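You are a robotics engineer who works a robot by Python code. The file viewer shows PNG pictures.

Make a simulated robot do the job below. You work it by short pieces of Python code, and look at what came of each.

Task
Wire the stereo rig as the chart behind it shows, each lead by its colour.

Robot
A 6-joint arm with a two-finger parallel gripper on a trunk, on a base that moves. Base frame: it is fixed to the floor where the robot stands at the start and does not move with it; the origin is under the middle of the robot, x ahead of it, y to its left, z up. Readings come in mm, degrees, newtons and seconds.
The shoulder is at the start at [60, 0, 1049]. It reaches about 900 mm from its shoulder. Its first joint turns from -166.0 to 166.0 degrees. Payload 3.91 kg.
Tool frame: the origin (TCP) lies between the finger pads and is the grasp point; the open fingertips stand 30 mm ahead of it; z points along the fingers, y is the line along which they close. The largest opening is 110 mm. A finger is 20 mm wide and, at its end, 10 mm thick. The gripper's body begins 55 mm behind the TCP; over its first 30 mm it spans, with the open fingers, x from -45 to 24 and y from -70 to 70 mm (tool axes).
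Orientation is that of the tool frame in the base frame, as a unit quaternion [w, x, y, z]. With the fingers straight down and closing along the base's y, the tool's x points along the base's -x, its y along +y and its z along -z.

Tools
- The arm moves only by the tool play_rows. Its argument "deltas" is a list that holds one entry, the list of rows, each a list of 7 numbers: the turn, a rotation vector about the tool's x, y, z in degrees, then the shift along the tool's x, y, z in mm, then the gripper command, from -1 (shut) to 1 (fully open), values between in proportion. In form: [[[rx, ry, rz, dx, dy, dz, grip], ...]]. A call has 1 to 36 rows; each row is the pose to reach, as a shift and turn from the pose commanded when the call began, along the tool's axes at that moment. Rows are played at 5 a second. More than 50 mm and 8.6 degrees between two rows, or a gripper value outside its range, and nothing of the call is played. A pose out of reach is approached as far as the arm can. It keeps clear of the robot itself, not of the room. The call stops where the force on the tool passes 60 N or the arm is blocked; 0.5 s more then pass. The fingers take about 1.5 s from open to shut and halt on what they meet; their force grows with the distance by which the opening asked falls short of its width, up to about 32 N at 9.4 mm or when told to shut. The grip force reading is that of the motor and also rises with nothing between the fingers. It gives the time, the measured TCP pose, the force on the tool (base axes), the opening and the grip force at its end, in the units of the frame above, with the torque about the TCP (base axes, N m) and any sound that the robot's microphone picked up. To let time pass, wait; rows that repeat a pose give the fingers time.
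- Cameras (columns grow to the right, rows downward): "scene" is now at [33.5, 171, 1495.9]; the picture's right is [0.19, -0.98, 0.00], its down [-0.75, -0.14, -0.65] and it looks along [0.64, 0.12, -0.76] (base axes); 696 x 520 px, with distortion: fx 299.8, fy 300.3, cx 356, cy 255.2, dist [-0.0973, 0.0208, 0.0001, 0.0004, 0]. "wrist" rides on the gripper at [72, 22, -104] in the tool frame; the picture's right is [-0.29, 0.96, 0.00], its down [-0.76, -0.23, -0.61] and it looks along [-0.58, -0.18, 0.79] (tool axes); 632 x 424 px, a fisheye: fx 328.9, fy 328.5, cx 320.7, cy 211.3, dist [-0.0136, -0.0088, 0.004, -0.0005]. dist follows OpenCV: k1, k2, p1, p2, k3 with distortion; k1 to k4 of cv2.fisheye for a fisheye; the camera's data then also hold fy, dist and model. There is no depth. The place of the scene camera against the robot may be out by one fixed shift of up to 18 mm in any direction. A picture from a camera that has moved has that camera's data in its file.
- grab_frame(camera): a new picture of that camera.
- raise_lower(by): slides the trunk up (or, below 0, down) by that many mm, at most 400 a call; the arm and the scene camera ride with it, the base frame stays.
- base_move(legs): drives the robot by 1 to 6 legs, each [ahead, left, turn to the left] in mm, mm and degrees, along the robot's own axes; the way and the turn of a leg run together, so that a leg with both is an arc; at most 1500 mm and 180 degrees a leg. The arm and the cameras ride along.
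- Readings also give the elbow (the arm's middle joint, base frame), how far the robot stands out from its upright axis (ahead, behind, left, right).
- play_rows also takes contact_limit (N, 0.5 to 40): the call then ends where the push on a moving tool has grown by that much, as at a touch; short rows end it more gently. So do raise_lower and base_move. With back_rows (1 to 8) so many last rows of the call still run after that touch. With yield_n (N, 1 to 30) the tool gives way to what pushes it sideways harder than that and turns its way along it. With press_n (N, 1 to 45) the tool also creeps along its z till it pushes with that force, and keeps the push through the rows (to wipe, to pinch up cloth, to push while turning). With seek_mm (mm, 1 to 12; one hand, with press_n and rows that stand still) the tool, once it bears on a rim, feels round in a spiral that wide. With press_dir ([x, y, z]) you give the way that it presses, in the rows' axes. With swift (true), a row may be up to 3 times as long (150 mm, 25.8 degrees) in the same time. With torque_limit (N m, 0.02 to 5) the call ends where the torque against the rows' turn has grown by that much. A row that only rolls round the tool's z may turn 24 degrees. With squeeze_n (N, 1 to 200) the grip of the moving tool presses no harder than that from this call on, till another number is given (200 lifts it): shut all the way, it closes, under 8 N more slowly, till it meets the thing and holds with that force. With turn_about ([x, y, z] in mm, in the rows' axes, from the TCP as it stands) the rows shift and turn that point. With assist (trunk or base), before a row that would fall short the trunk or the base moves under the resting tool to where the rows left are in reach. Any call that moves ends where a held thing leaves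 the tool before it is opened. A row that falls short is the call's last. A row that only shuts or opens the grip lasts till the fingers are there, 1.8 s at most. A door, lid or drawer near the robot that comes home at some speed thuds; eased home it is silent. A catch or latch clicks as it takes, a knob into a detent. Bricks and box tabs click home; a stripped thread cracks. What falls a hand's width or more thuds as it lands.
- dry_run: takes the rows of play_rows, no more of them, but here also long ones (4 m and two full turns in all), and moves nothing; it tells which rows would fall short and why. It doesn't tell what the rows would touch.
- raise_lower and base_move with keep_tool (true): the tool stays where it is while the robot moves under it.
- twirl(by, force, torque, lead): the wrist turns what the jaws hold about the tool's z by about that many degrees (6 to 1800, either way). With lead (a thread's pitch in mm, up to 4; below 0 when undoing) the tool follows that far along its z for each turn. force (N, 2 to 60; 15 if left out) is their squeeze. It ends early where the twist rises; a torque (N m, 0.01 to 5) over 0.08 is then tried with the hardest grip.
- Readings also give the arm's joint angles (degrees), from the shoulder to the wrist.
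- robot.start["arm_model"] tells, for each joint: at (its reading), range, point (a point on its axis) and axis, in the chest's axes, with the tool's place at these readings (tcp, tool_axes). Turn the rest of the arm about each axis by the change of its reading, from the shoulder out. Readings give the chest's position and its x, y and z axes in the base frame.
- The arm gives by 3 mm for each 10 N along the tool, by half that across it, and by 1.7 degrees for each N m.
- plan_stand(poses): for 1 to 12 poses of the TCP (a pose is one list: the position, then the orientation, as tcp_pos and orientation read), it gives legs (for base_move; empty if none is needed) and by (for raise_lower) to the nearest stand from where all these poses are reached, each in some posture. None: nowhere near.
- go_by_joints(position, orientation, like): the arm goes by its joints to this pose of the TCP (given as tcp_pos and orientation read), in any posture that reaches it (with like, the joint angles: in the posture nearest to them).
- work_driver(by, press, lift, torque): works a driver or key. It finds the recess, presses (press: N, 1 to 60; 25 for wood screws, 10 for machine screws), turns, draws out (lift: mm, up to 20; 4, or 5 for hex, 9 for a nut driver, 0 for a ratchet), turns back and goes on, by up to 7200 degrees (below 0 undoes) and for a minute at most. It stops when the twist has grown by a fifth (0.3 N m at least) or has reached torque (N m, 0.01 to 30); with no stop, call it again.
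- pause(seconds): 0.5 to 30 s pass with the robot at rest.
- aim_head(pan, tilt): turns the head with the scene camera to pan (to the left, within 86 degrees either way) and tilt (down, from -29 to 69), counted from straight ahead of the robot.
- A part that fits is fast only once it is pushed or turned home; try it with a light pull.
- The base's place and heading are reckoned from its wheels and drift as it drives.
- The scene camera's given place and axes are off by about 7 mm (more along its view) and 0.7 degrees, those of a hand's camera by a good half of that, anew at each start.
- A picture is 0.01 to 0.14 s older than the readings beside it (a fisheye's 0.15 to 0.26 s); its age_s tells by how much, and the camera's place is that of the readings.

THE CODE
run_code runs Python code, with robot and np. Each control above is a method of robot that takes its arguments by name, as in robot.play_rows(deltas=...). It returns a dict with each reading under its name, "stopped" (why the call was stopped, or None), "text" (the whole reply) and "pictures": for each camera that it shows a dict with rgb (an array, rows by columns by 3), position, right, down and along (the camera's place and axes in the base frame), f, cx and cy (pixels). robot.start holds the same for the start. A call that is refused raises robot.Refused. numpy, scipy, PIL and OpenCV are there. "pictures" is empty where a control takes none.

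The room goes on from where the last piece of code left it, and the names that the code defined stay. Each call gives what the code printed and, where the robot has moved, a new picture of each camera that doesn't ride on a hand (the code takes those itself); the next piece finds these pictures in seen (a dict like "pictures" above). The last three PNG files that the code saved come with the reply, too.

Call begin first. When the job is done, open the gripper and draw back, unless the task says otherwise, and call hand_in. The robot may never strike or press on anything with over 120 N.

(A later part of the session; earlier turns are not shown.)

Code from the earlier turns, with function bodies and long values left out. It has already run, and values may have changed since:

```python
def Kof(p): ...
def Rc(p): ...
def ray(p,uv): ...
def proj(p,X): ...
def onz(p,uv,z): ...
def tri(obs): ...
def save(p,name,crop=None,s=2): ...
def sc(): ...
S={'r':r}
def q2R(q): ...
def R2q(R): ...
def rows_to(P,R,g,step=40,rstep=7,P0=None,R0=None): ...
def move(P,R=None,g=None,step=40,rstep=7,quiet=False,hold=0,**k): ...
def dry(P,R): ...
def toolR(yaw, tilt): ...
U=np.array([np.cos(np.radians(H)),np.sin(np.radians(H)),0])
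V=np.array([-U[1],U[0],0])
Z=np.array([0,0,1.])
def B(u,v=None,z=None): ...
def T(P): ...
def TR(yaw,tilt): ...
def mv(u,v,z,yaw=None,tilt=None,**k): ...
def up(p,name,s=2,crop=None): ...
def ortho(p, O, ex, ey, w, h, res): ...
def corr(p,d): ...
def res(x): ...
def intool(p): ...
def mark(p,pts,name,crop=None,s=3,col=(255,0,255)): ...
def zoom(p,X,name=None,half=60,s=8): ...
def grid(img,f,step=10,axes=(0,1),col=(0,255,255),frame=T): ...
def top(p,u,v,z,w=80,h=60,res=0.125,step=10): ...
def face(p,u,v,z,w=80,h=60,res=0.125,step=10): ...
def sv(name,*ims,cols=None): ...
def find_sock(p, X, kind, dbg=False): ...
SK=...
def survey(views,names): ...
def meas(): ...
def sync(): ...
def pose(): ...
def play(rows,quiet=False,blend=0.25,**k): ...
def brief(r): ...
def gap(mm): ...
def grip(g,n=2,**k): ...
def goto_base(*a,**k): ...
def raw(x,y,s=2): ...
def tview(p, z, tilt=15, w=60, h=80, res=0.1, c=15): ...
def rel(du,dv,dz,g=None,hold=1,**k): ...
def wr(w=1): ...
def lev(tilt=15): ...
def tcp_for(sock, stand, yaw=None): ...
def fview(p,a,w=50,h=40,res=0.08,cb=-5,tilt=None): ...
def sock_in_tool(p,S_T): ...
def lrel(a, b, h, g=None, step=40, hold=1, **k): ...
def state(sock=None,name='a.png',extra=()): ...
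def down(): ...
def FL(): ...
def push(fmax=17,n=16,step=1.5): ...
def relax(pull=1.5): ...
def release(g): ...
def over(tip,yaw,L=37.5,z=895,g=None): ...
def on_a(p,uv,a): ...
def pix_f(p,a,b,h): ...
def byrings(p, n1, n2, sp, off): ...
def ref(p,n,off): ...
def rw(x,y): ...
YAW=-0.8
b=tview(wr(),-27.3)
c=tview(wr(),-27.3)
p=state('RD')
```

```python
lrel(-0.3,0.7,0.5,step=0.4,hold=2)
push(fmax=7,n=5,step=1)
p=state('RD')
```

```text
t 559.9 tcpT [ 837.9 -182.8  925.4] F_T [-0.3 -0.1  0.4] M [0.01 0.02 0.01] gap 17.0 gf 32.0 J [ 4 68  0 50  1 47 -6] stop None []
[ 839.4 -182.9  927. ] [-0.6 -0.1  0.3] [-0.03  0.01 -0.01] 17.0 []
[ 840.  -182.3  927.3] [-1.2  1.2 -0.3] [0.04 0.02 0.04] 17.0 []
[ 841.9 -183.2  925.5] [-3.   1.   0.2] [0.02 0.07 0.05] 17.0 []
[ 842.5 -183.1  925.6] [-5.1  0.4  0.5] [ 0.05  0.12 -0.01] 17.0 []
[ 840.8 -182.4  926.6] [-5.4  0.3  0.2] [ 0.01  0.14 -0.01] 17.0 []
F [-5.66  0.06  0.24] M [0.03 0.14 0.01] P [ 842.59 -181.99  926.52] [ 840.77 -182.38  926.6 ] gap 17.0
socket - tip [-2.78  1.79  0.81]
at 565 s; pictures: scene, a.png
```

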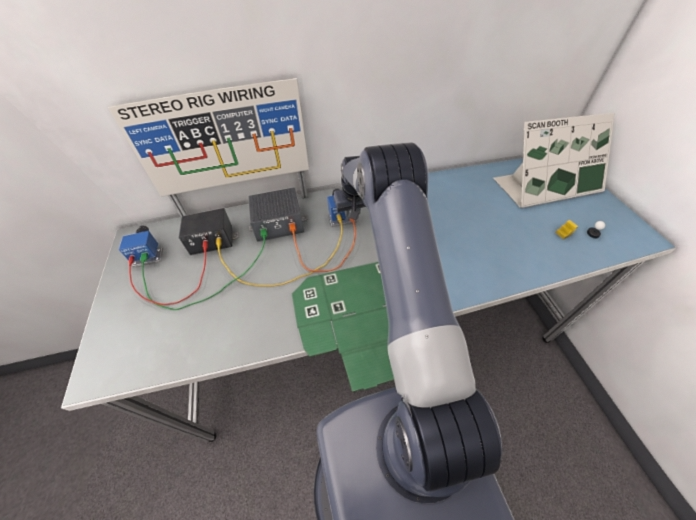

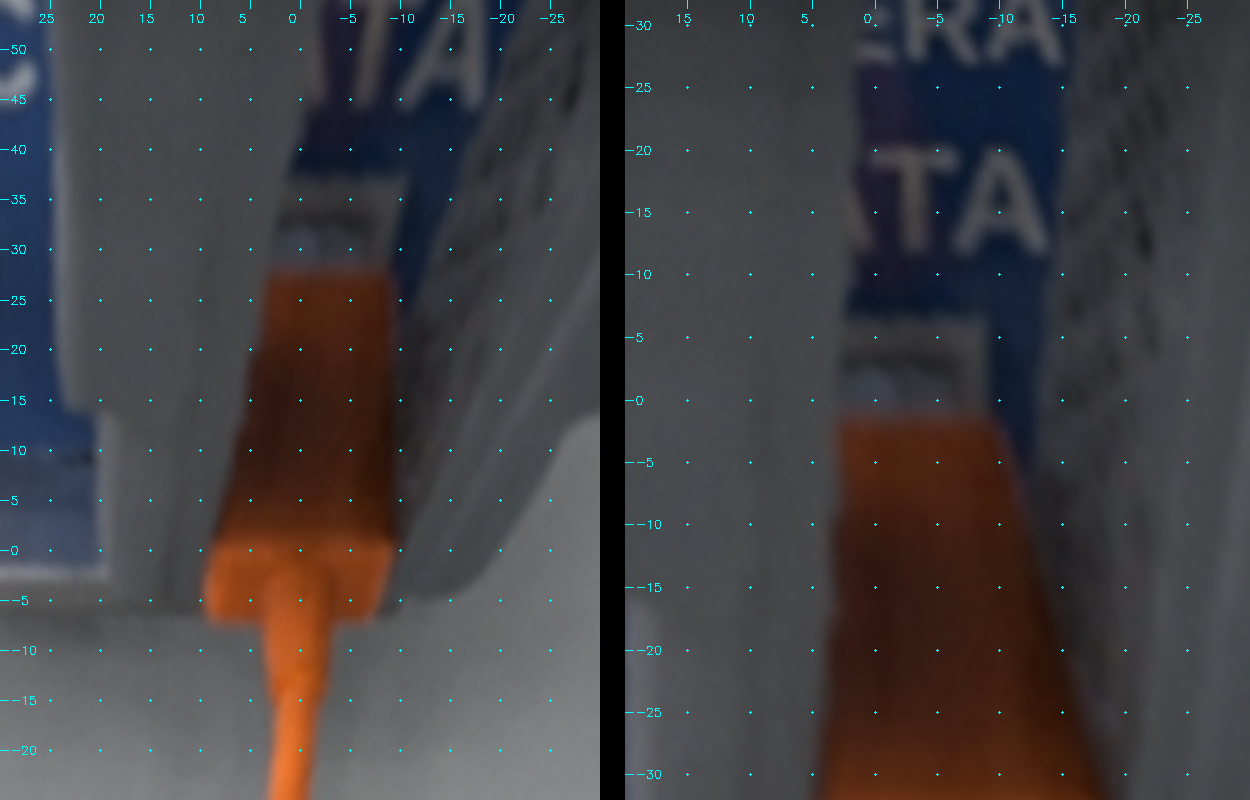

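```python
ok=push()
p=state('RD'); print(ok)
if ok:
    p=release(27); up(p,'b.png')
```

```text
[ 841.8 -182.3  925.9] [-7.   0.8  2.2] [0.04 0.13 0.03] 17.0 []
[ 842.8 -182.9  927.6] [-9.2  2.9  0.6] [0.08 0.2  0.14] 17.0 []
[ 843.5 -183.7  926.7] [-12.1   0.3   0.8] [0.01 0.29 0.  ] 17.0 []
[ 846.7 -183.6  926.3] [-9.  -0.2  0.1] [-0.01  0.21 -0.02] 17.0 []
[ 847.  -183.1  926.4] [-9.1 -0.6  0.9] [-0.03  0.19 -0.02] 17.0 ['heard: snap']
[ 847.8 -183.2  926.8] [-12.6   0.3   1.5] [-0.    0.26 -0.01] 17.0 []
[ 847.9 -183.2  926.9] [-16.8   0.7   2.3] [ 0.01  0.35 -0.06] 17.0 []
[ 847.9 -183.2  926.9] [-17.1   1.2   2.6] [ 0.05  0.35 -0.02] 17.0 []
F [-17.47   1.18   2.5 ] M [ 0.04  0.36 -0.02] P [ 849.1  -182.24  928.21] [ 847.87 -183.2   926.9 ] gap 17.0
socket - tip [-8.79  1.88 -0.47]
True
[ 847.9 -183.2  926.8] [-14.6   0.8   1.4] []
[ 847.7 -183.1  926.6] [-9.3 -1.1  0.5] []
[ 847.7 -183.1  926.6] [-5.4 -0.  -1.7] []
[ 847.6 -183.2  926.6] [-2.4 -0.4 -2.2] []
[ 847.5 -183.1  926.5] [ 0.  -0.7 -2.9] []
[ 847.5 -183.1  926.5] [ 1.1  0.3 -3.9] []
[ 847.3 -183.2  926.4] [ 2.4  0.5 -2.6] []
t 578.3 tcpT [ 846.4 -183.1  926.2] F_T [ 0.6 -0.2 -0.7] M [0.02 0.04 0.  ] gap 26.7 gf 0.0 J [ 5 69  0 47  2 48 -6] stop None []
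t 579.7 tcpT [ 840.3 -184.1  971.1] F_T [-0.3 -0.2 -0.3] M [ 0.03  0.01 -0.01] gap 26.7 gf 0.1 J [ 5 64  0 49  2 52 -6] stop None []
at 580 s; pictures: scene, a.png, b.png
```

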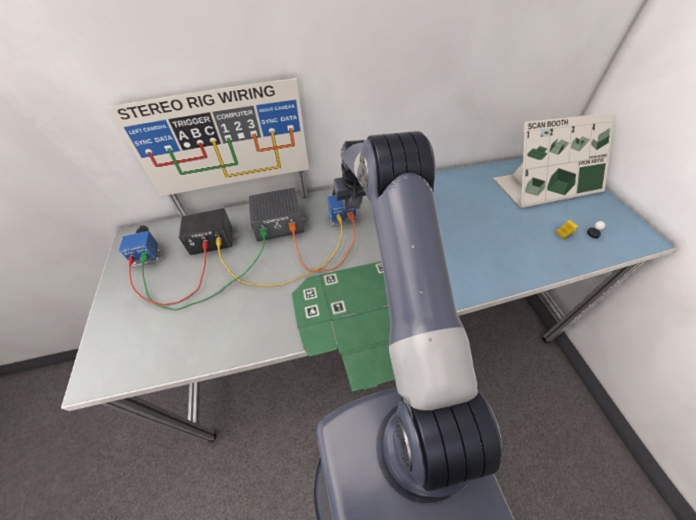

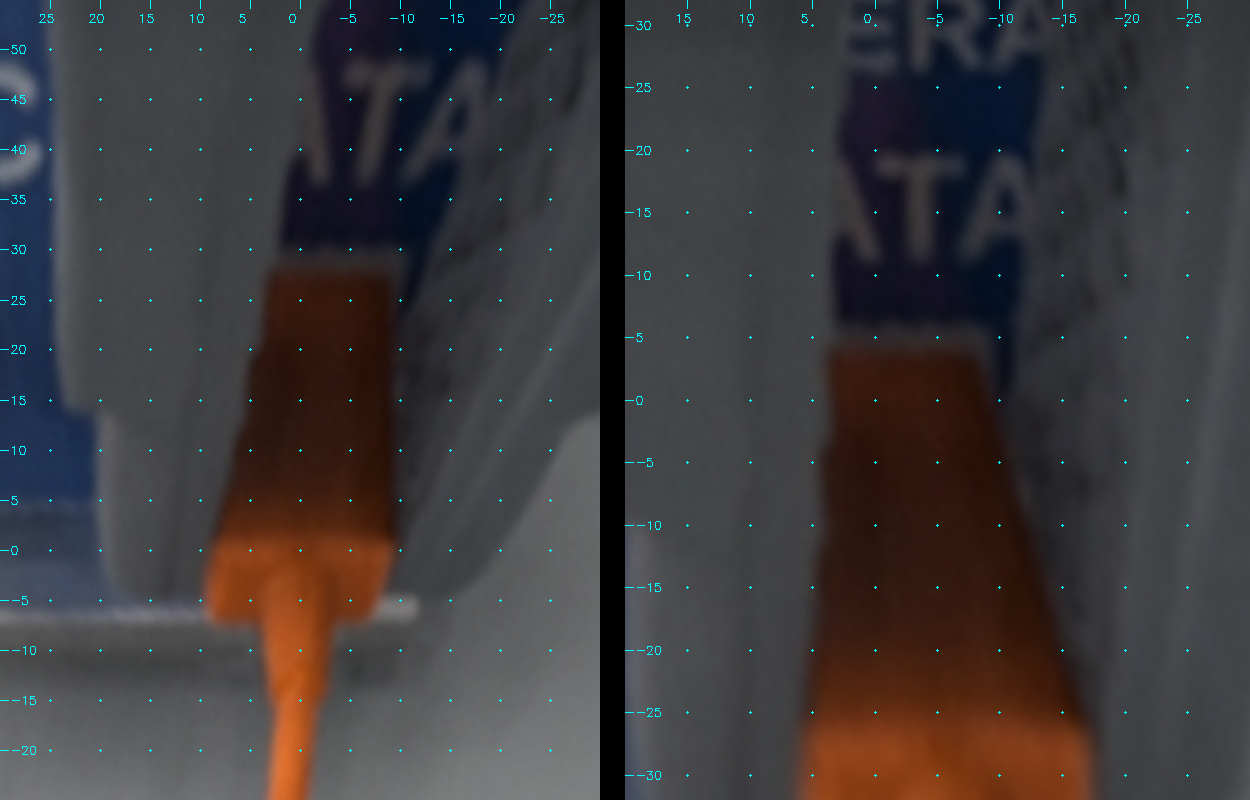

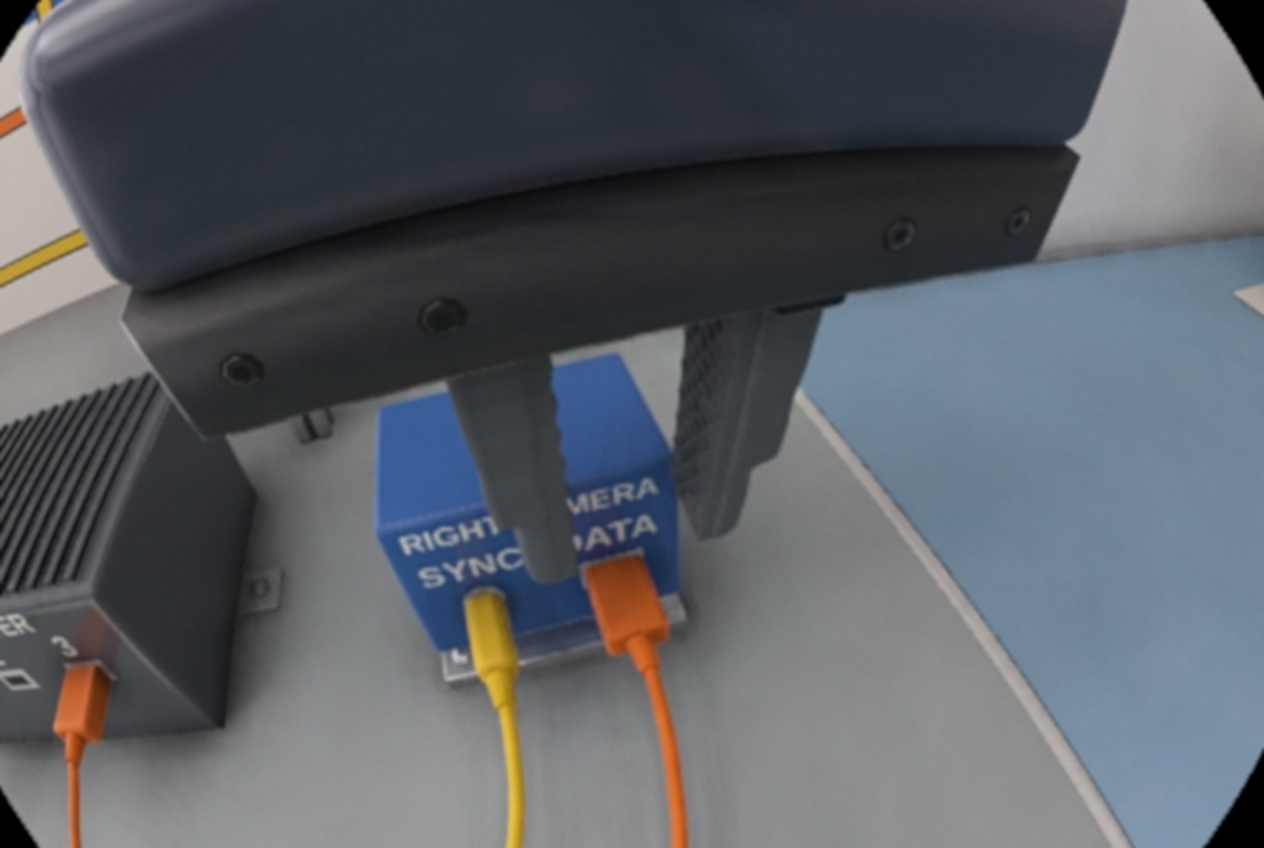

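```python
mv(790,-170,1020,10,15,g=1.0,quiet=True)
mv(800,-110,1000,70,5,quiet=True); f1=wr()
mv(800,60,1000,70,5,quiet=True); f2=wr()
mv(680,-60,1080,0,15,quiet=True)
goto_base(115,320)
mv(800,330,1000,70,5,quiet=True); f3=wr()
mv(790,540,1000,70,5,quiet=True); f4=wr()
def crop(p,X): 
    img,f=ortho(p,B(X),-V,-U,150,90,0.2); return img
sv('a.png',crop(f4,[855,510,900]),crop(f3,[855,300,900]),crop(f2,[855,60,900]),crop(f1,[855,-160,900]),cols=2)
mv(800,250,1150,0,70,quiet=True); f5=wr()
img,_=ortho(f5,B(1035,200,1100),-V,-Z,560,340,0.45); sv('b.png',img)
```

```text
t 592.7 tcpT [ 682.9  399.4 1077.7] F_T [ 0.2  0.6 -0.5] M [-0.02  0.02 -0.01] gap 109.9 gf 0.1 J [-9 33  0 85 -3 47 10] stop None []
[-30.6, 350.3, 24.0] [117.42 331.45   0.  ] [-29.8, 352.3, 1143.5]
at 602 s; pictures: scene, a.png, b.png
```

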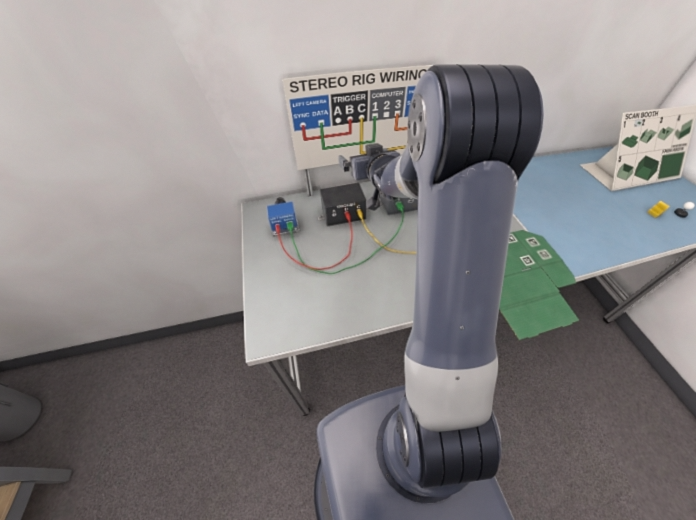

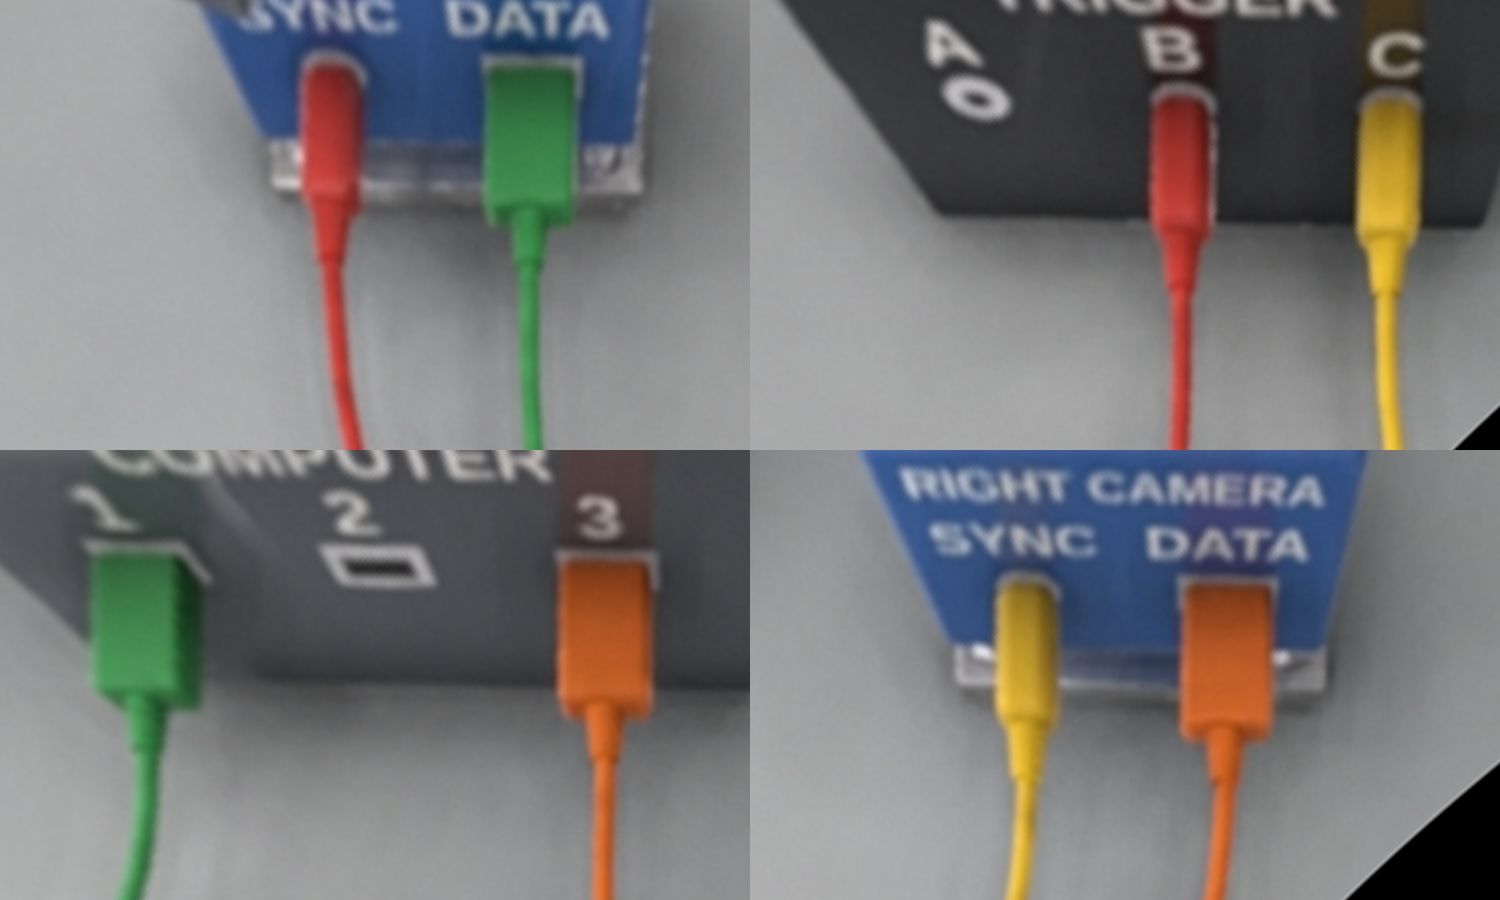

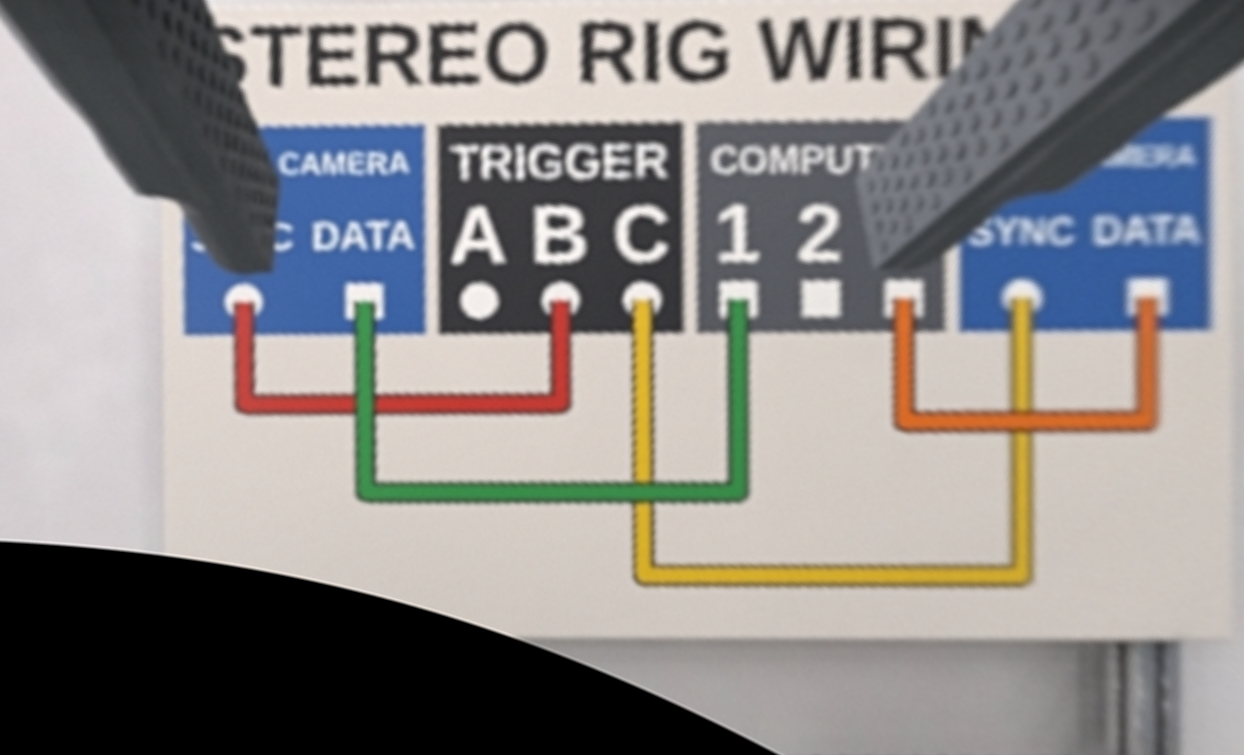

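```python
mv(700,200,1150,0,20,quiet=True)
mv(450,20,1150,-40,0)
goto_base(30,250)
S['r']=robot.aim_head(pan=-20,tilt=42); S['r']=robot.pause(seconds=2); p=sc(); save(p,'a.png'); brief(S['r'])
```

```text
t 607.4 tcpT [ 450.8   20.2 1149.3] F_T [-0.6 -0.5  0. ] M [ 0.01 -0.03  0.  ] gap 109.9 gf 0.1 J [48 22  0 88  0 71 -9] stop None []
t 609.2 tcpT [ 362.8  -62.7 1149.1] F_T [-0.8 -1.2  0.2] M [0.01 0.05 0.02] gap 109.9 gf 0.1 J [48 22  0 88  0 71 -9] stop None []
[-76.6, 241.3, 23.8] [ 30.36 251.34   0.  ] [-75.8, 241.4, 1144.2]
t 612.3 tcpT [ 362.8  -62.6 1149.1] F_T [-0.3 -0.2  0. ] M [-0.01 -0.03 -0.05] gap 109.9 gf 0.0 J [48 22  0 88  0 71 -9] stop None []
at 612 s; pictures: scene, a.png
```

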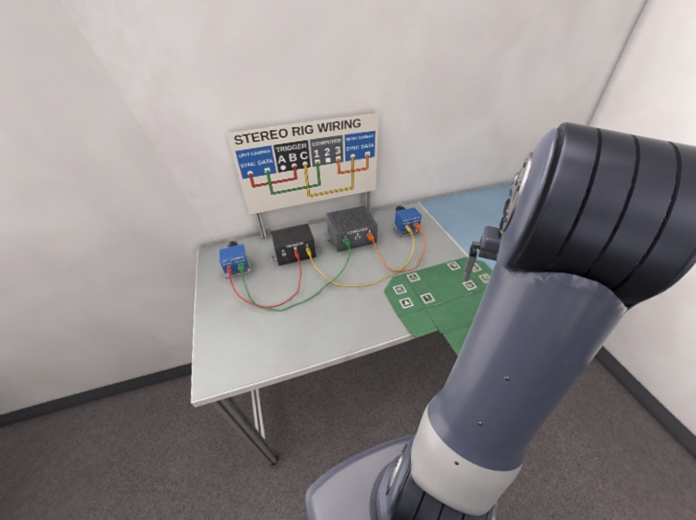

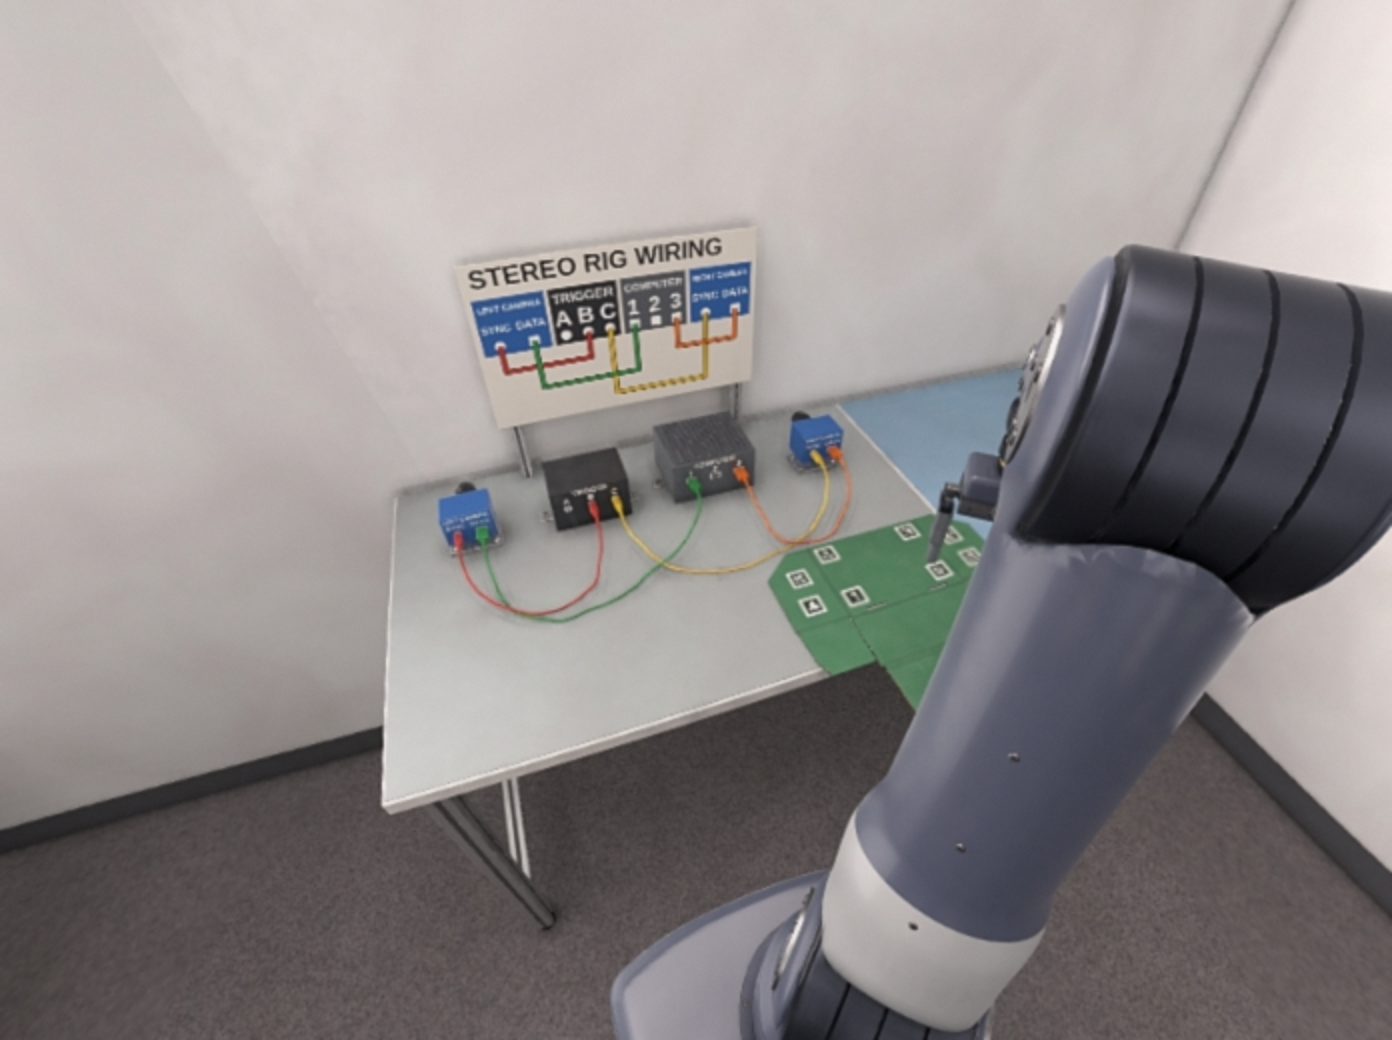

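Request:
hand_in()

```text
Handed in.
```

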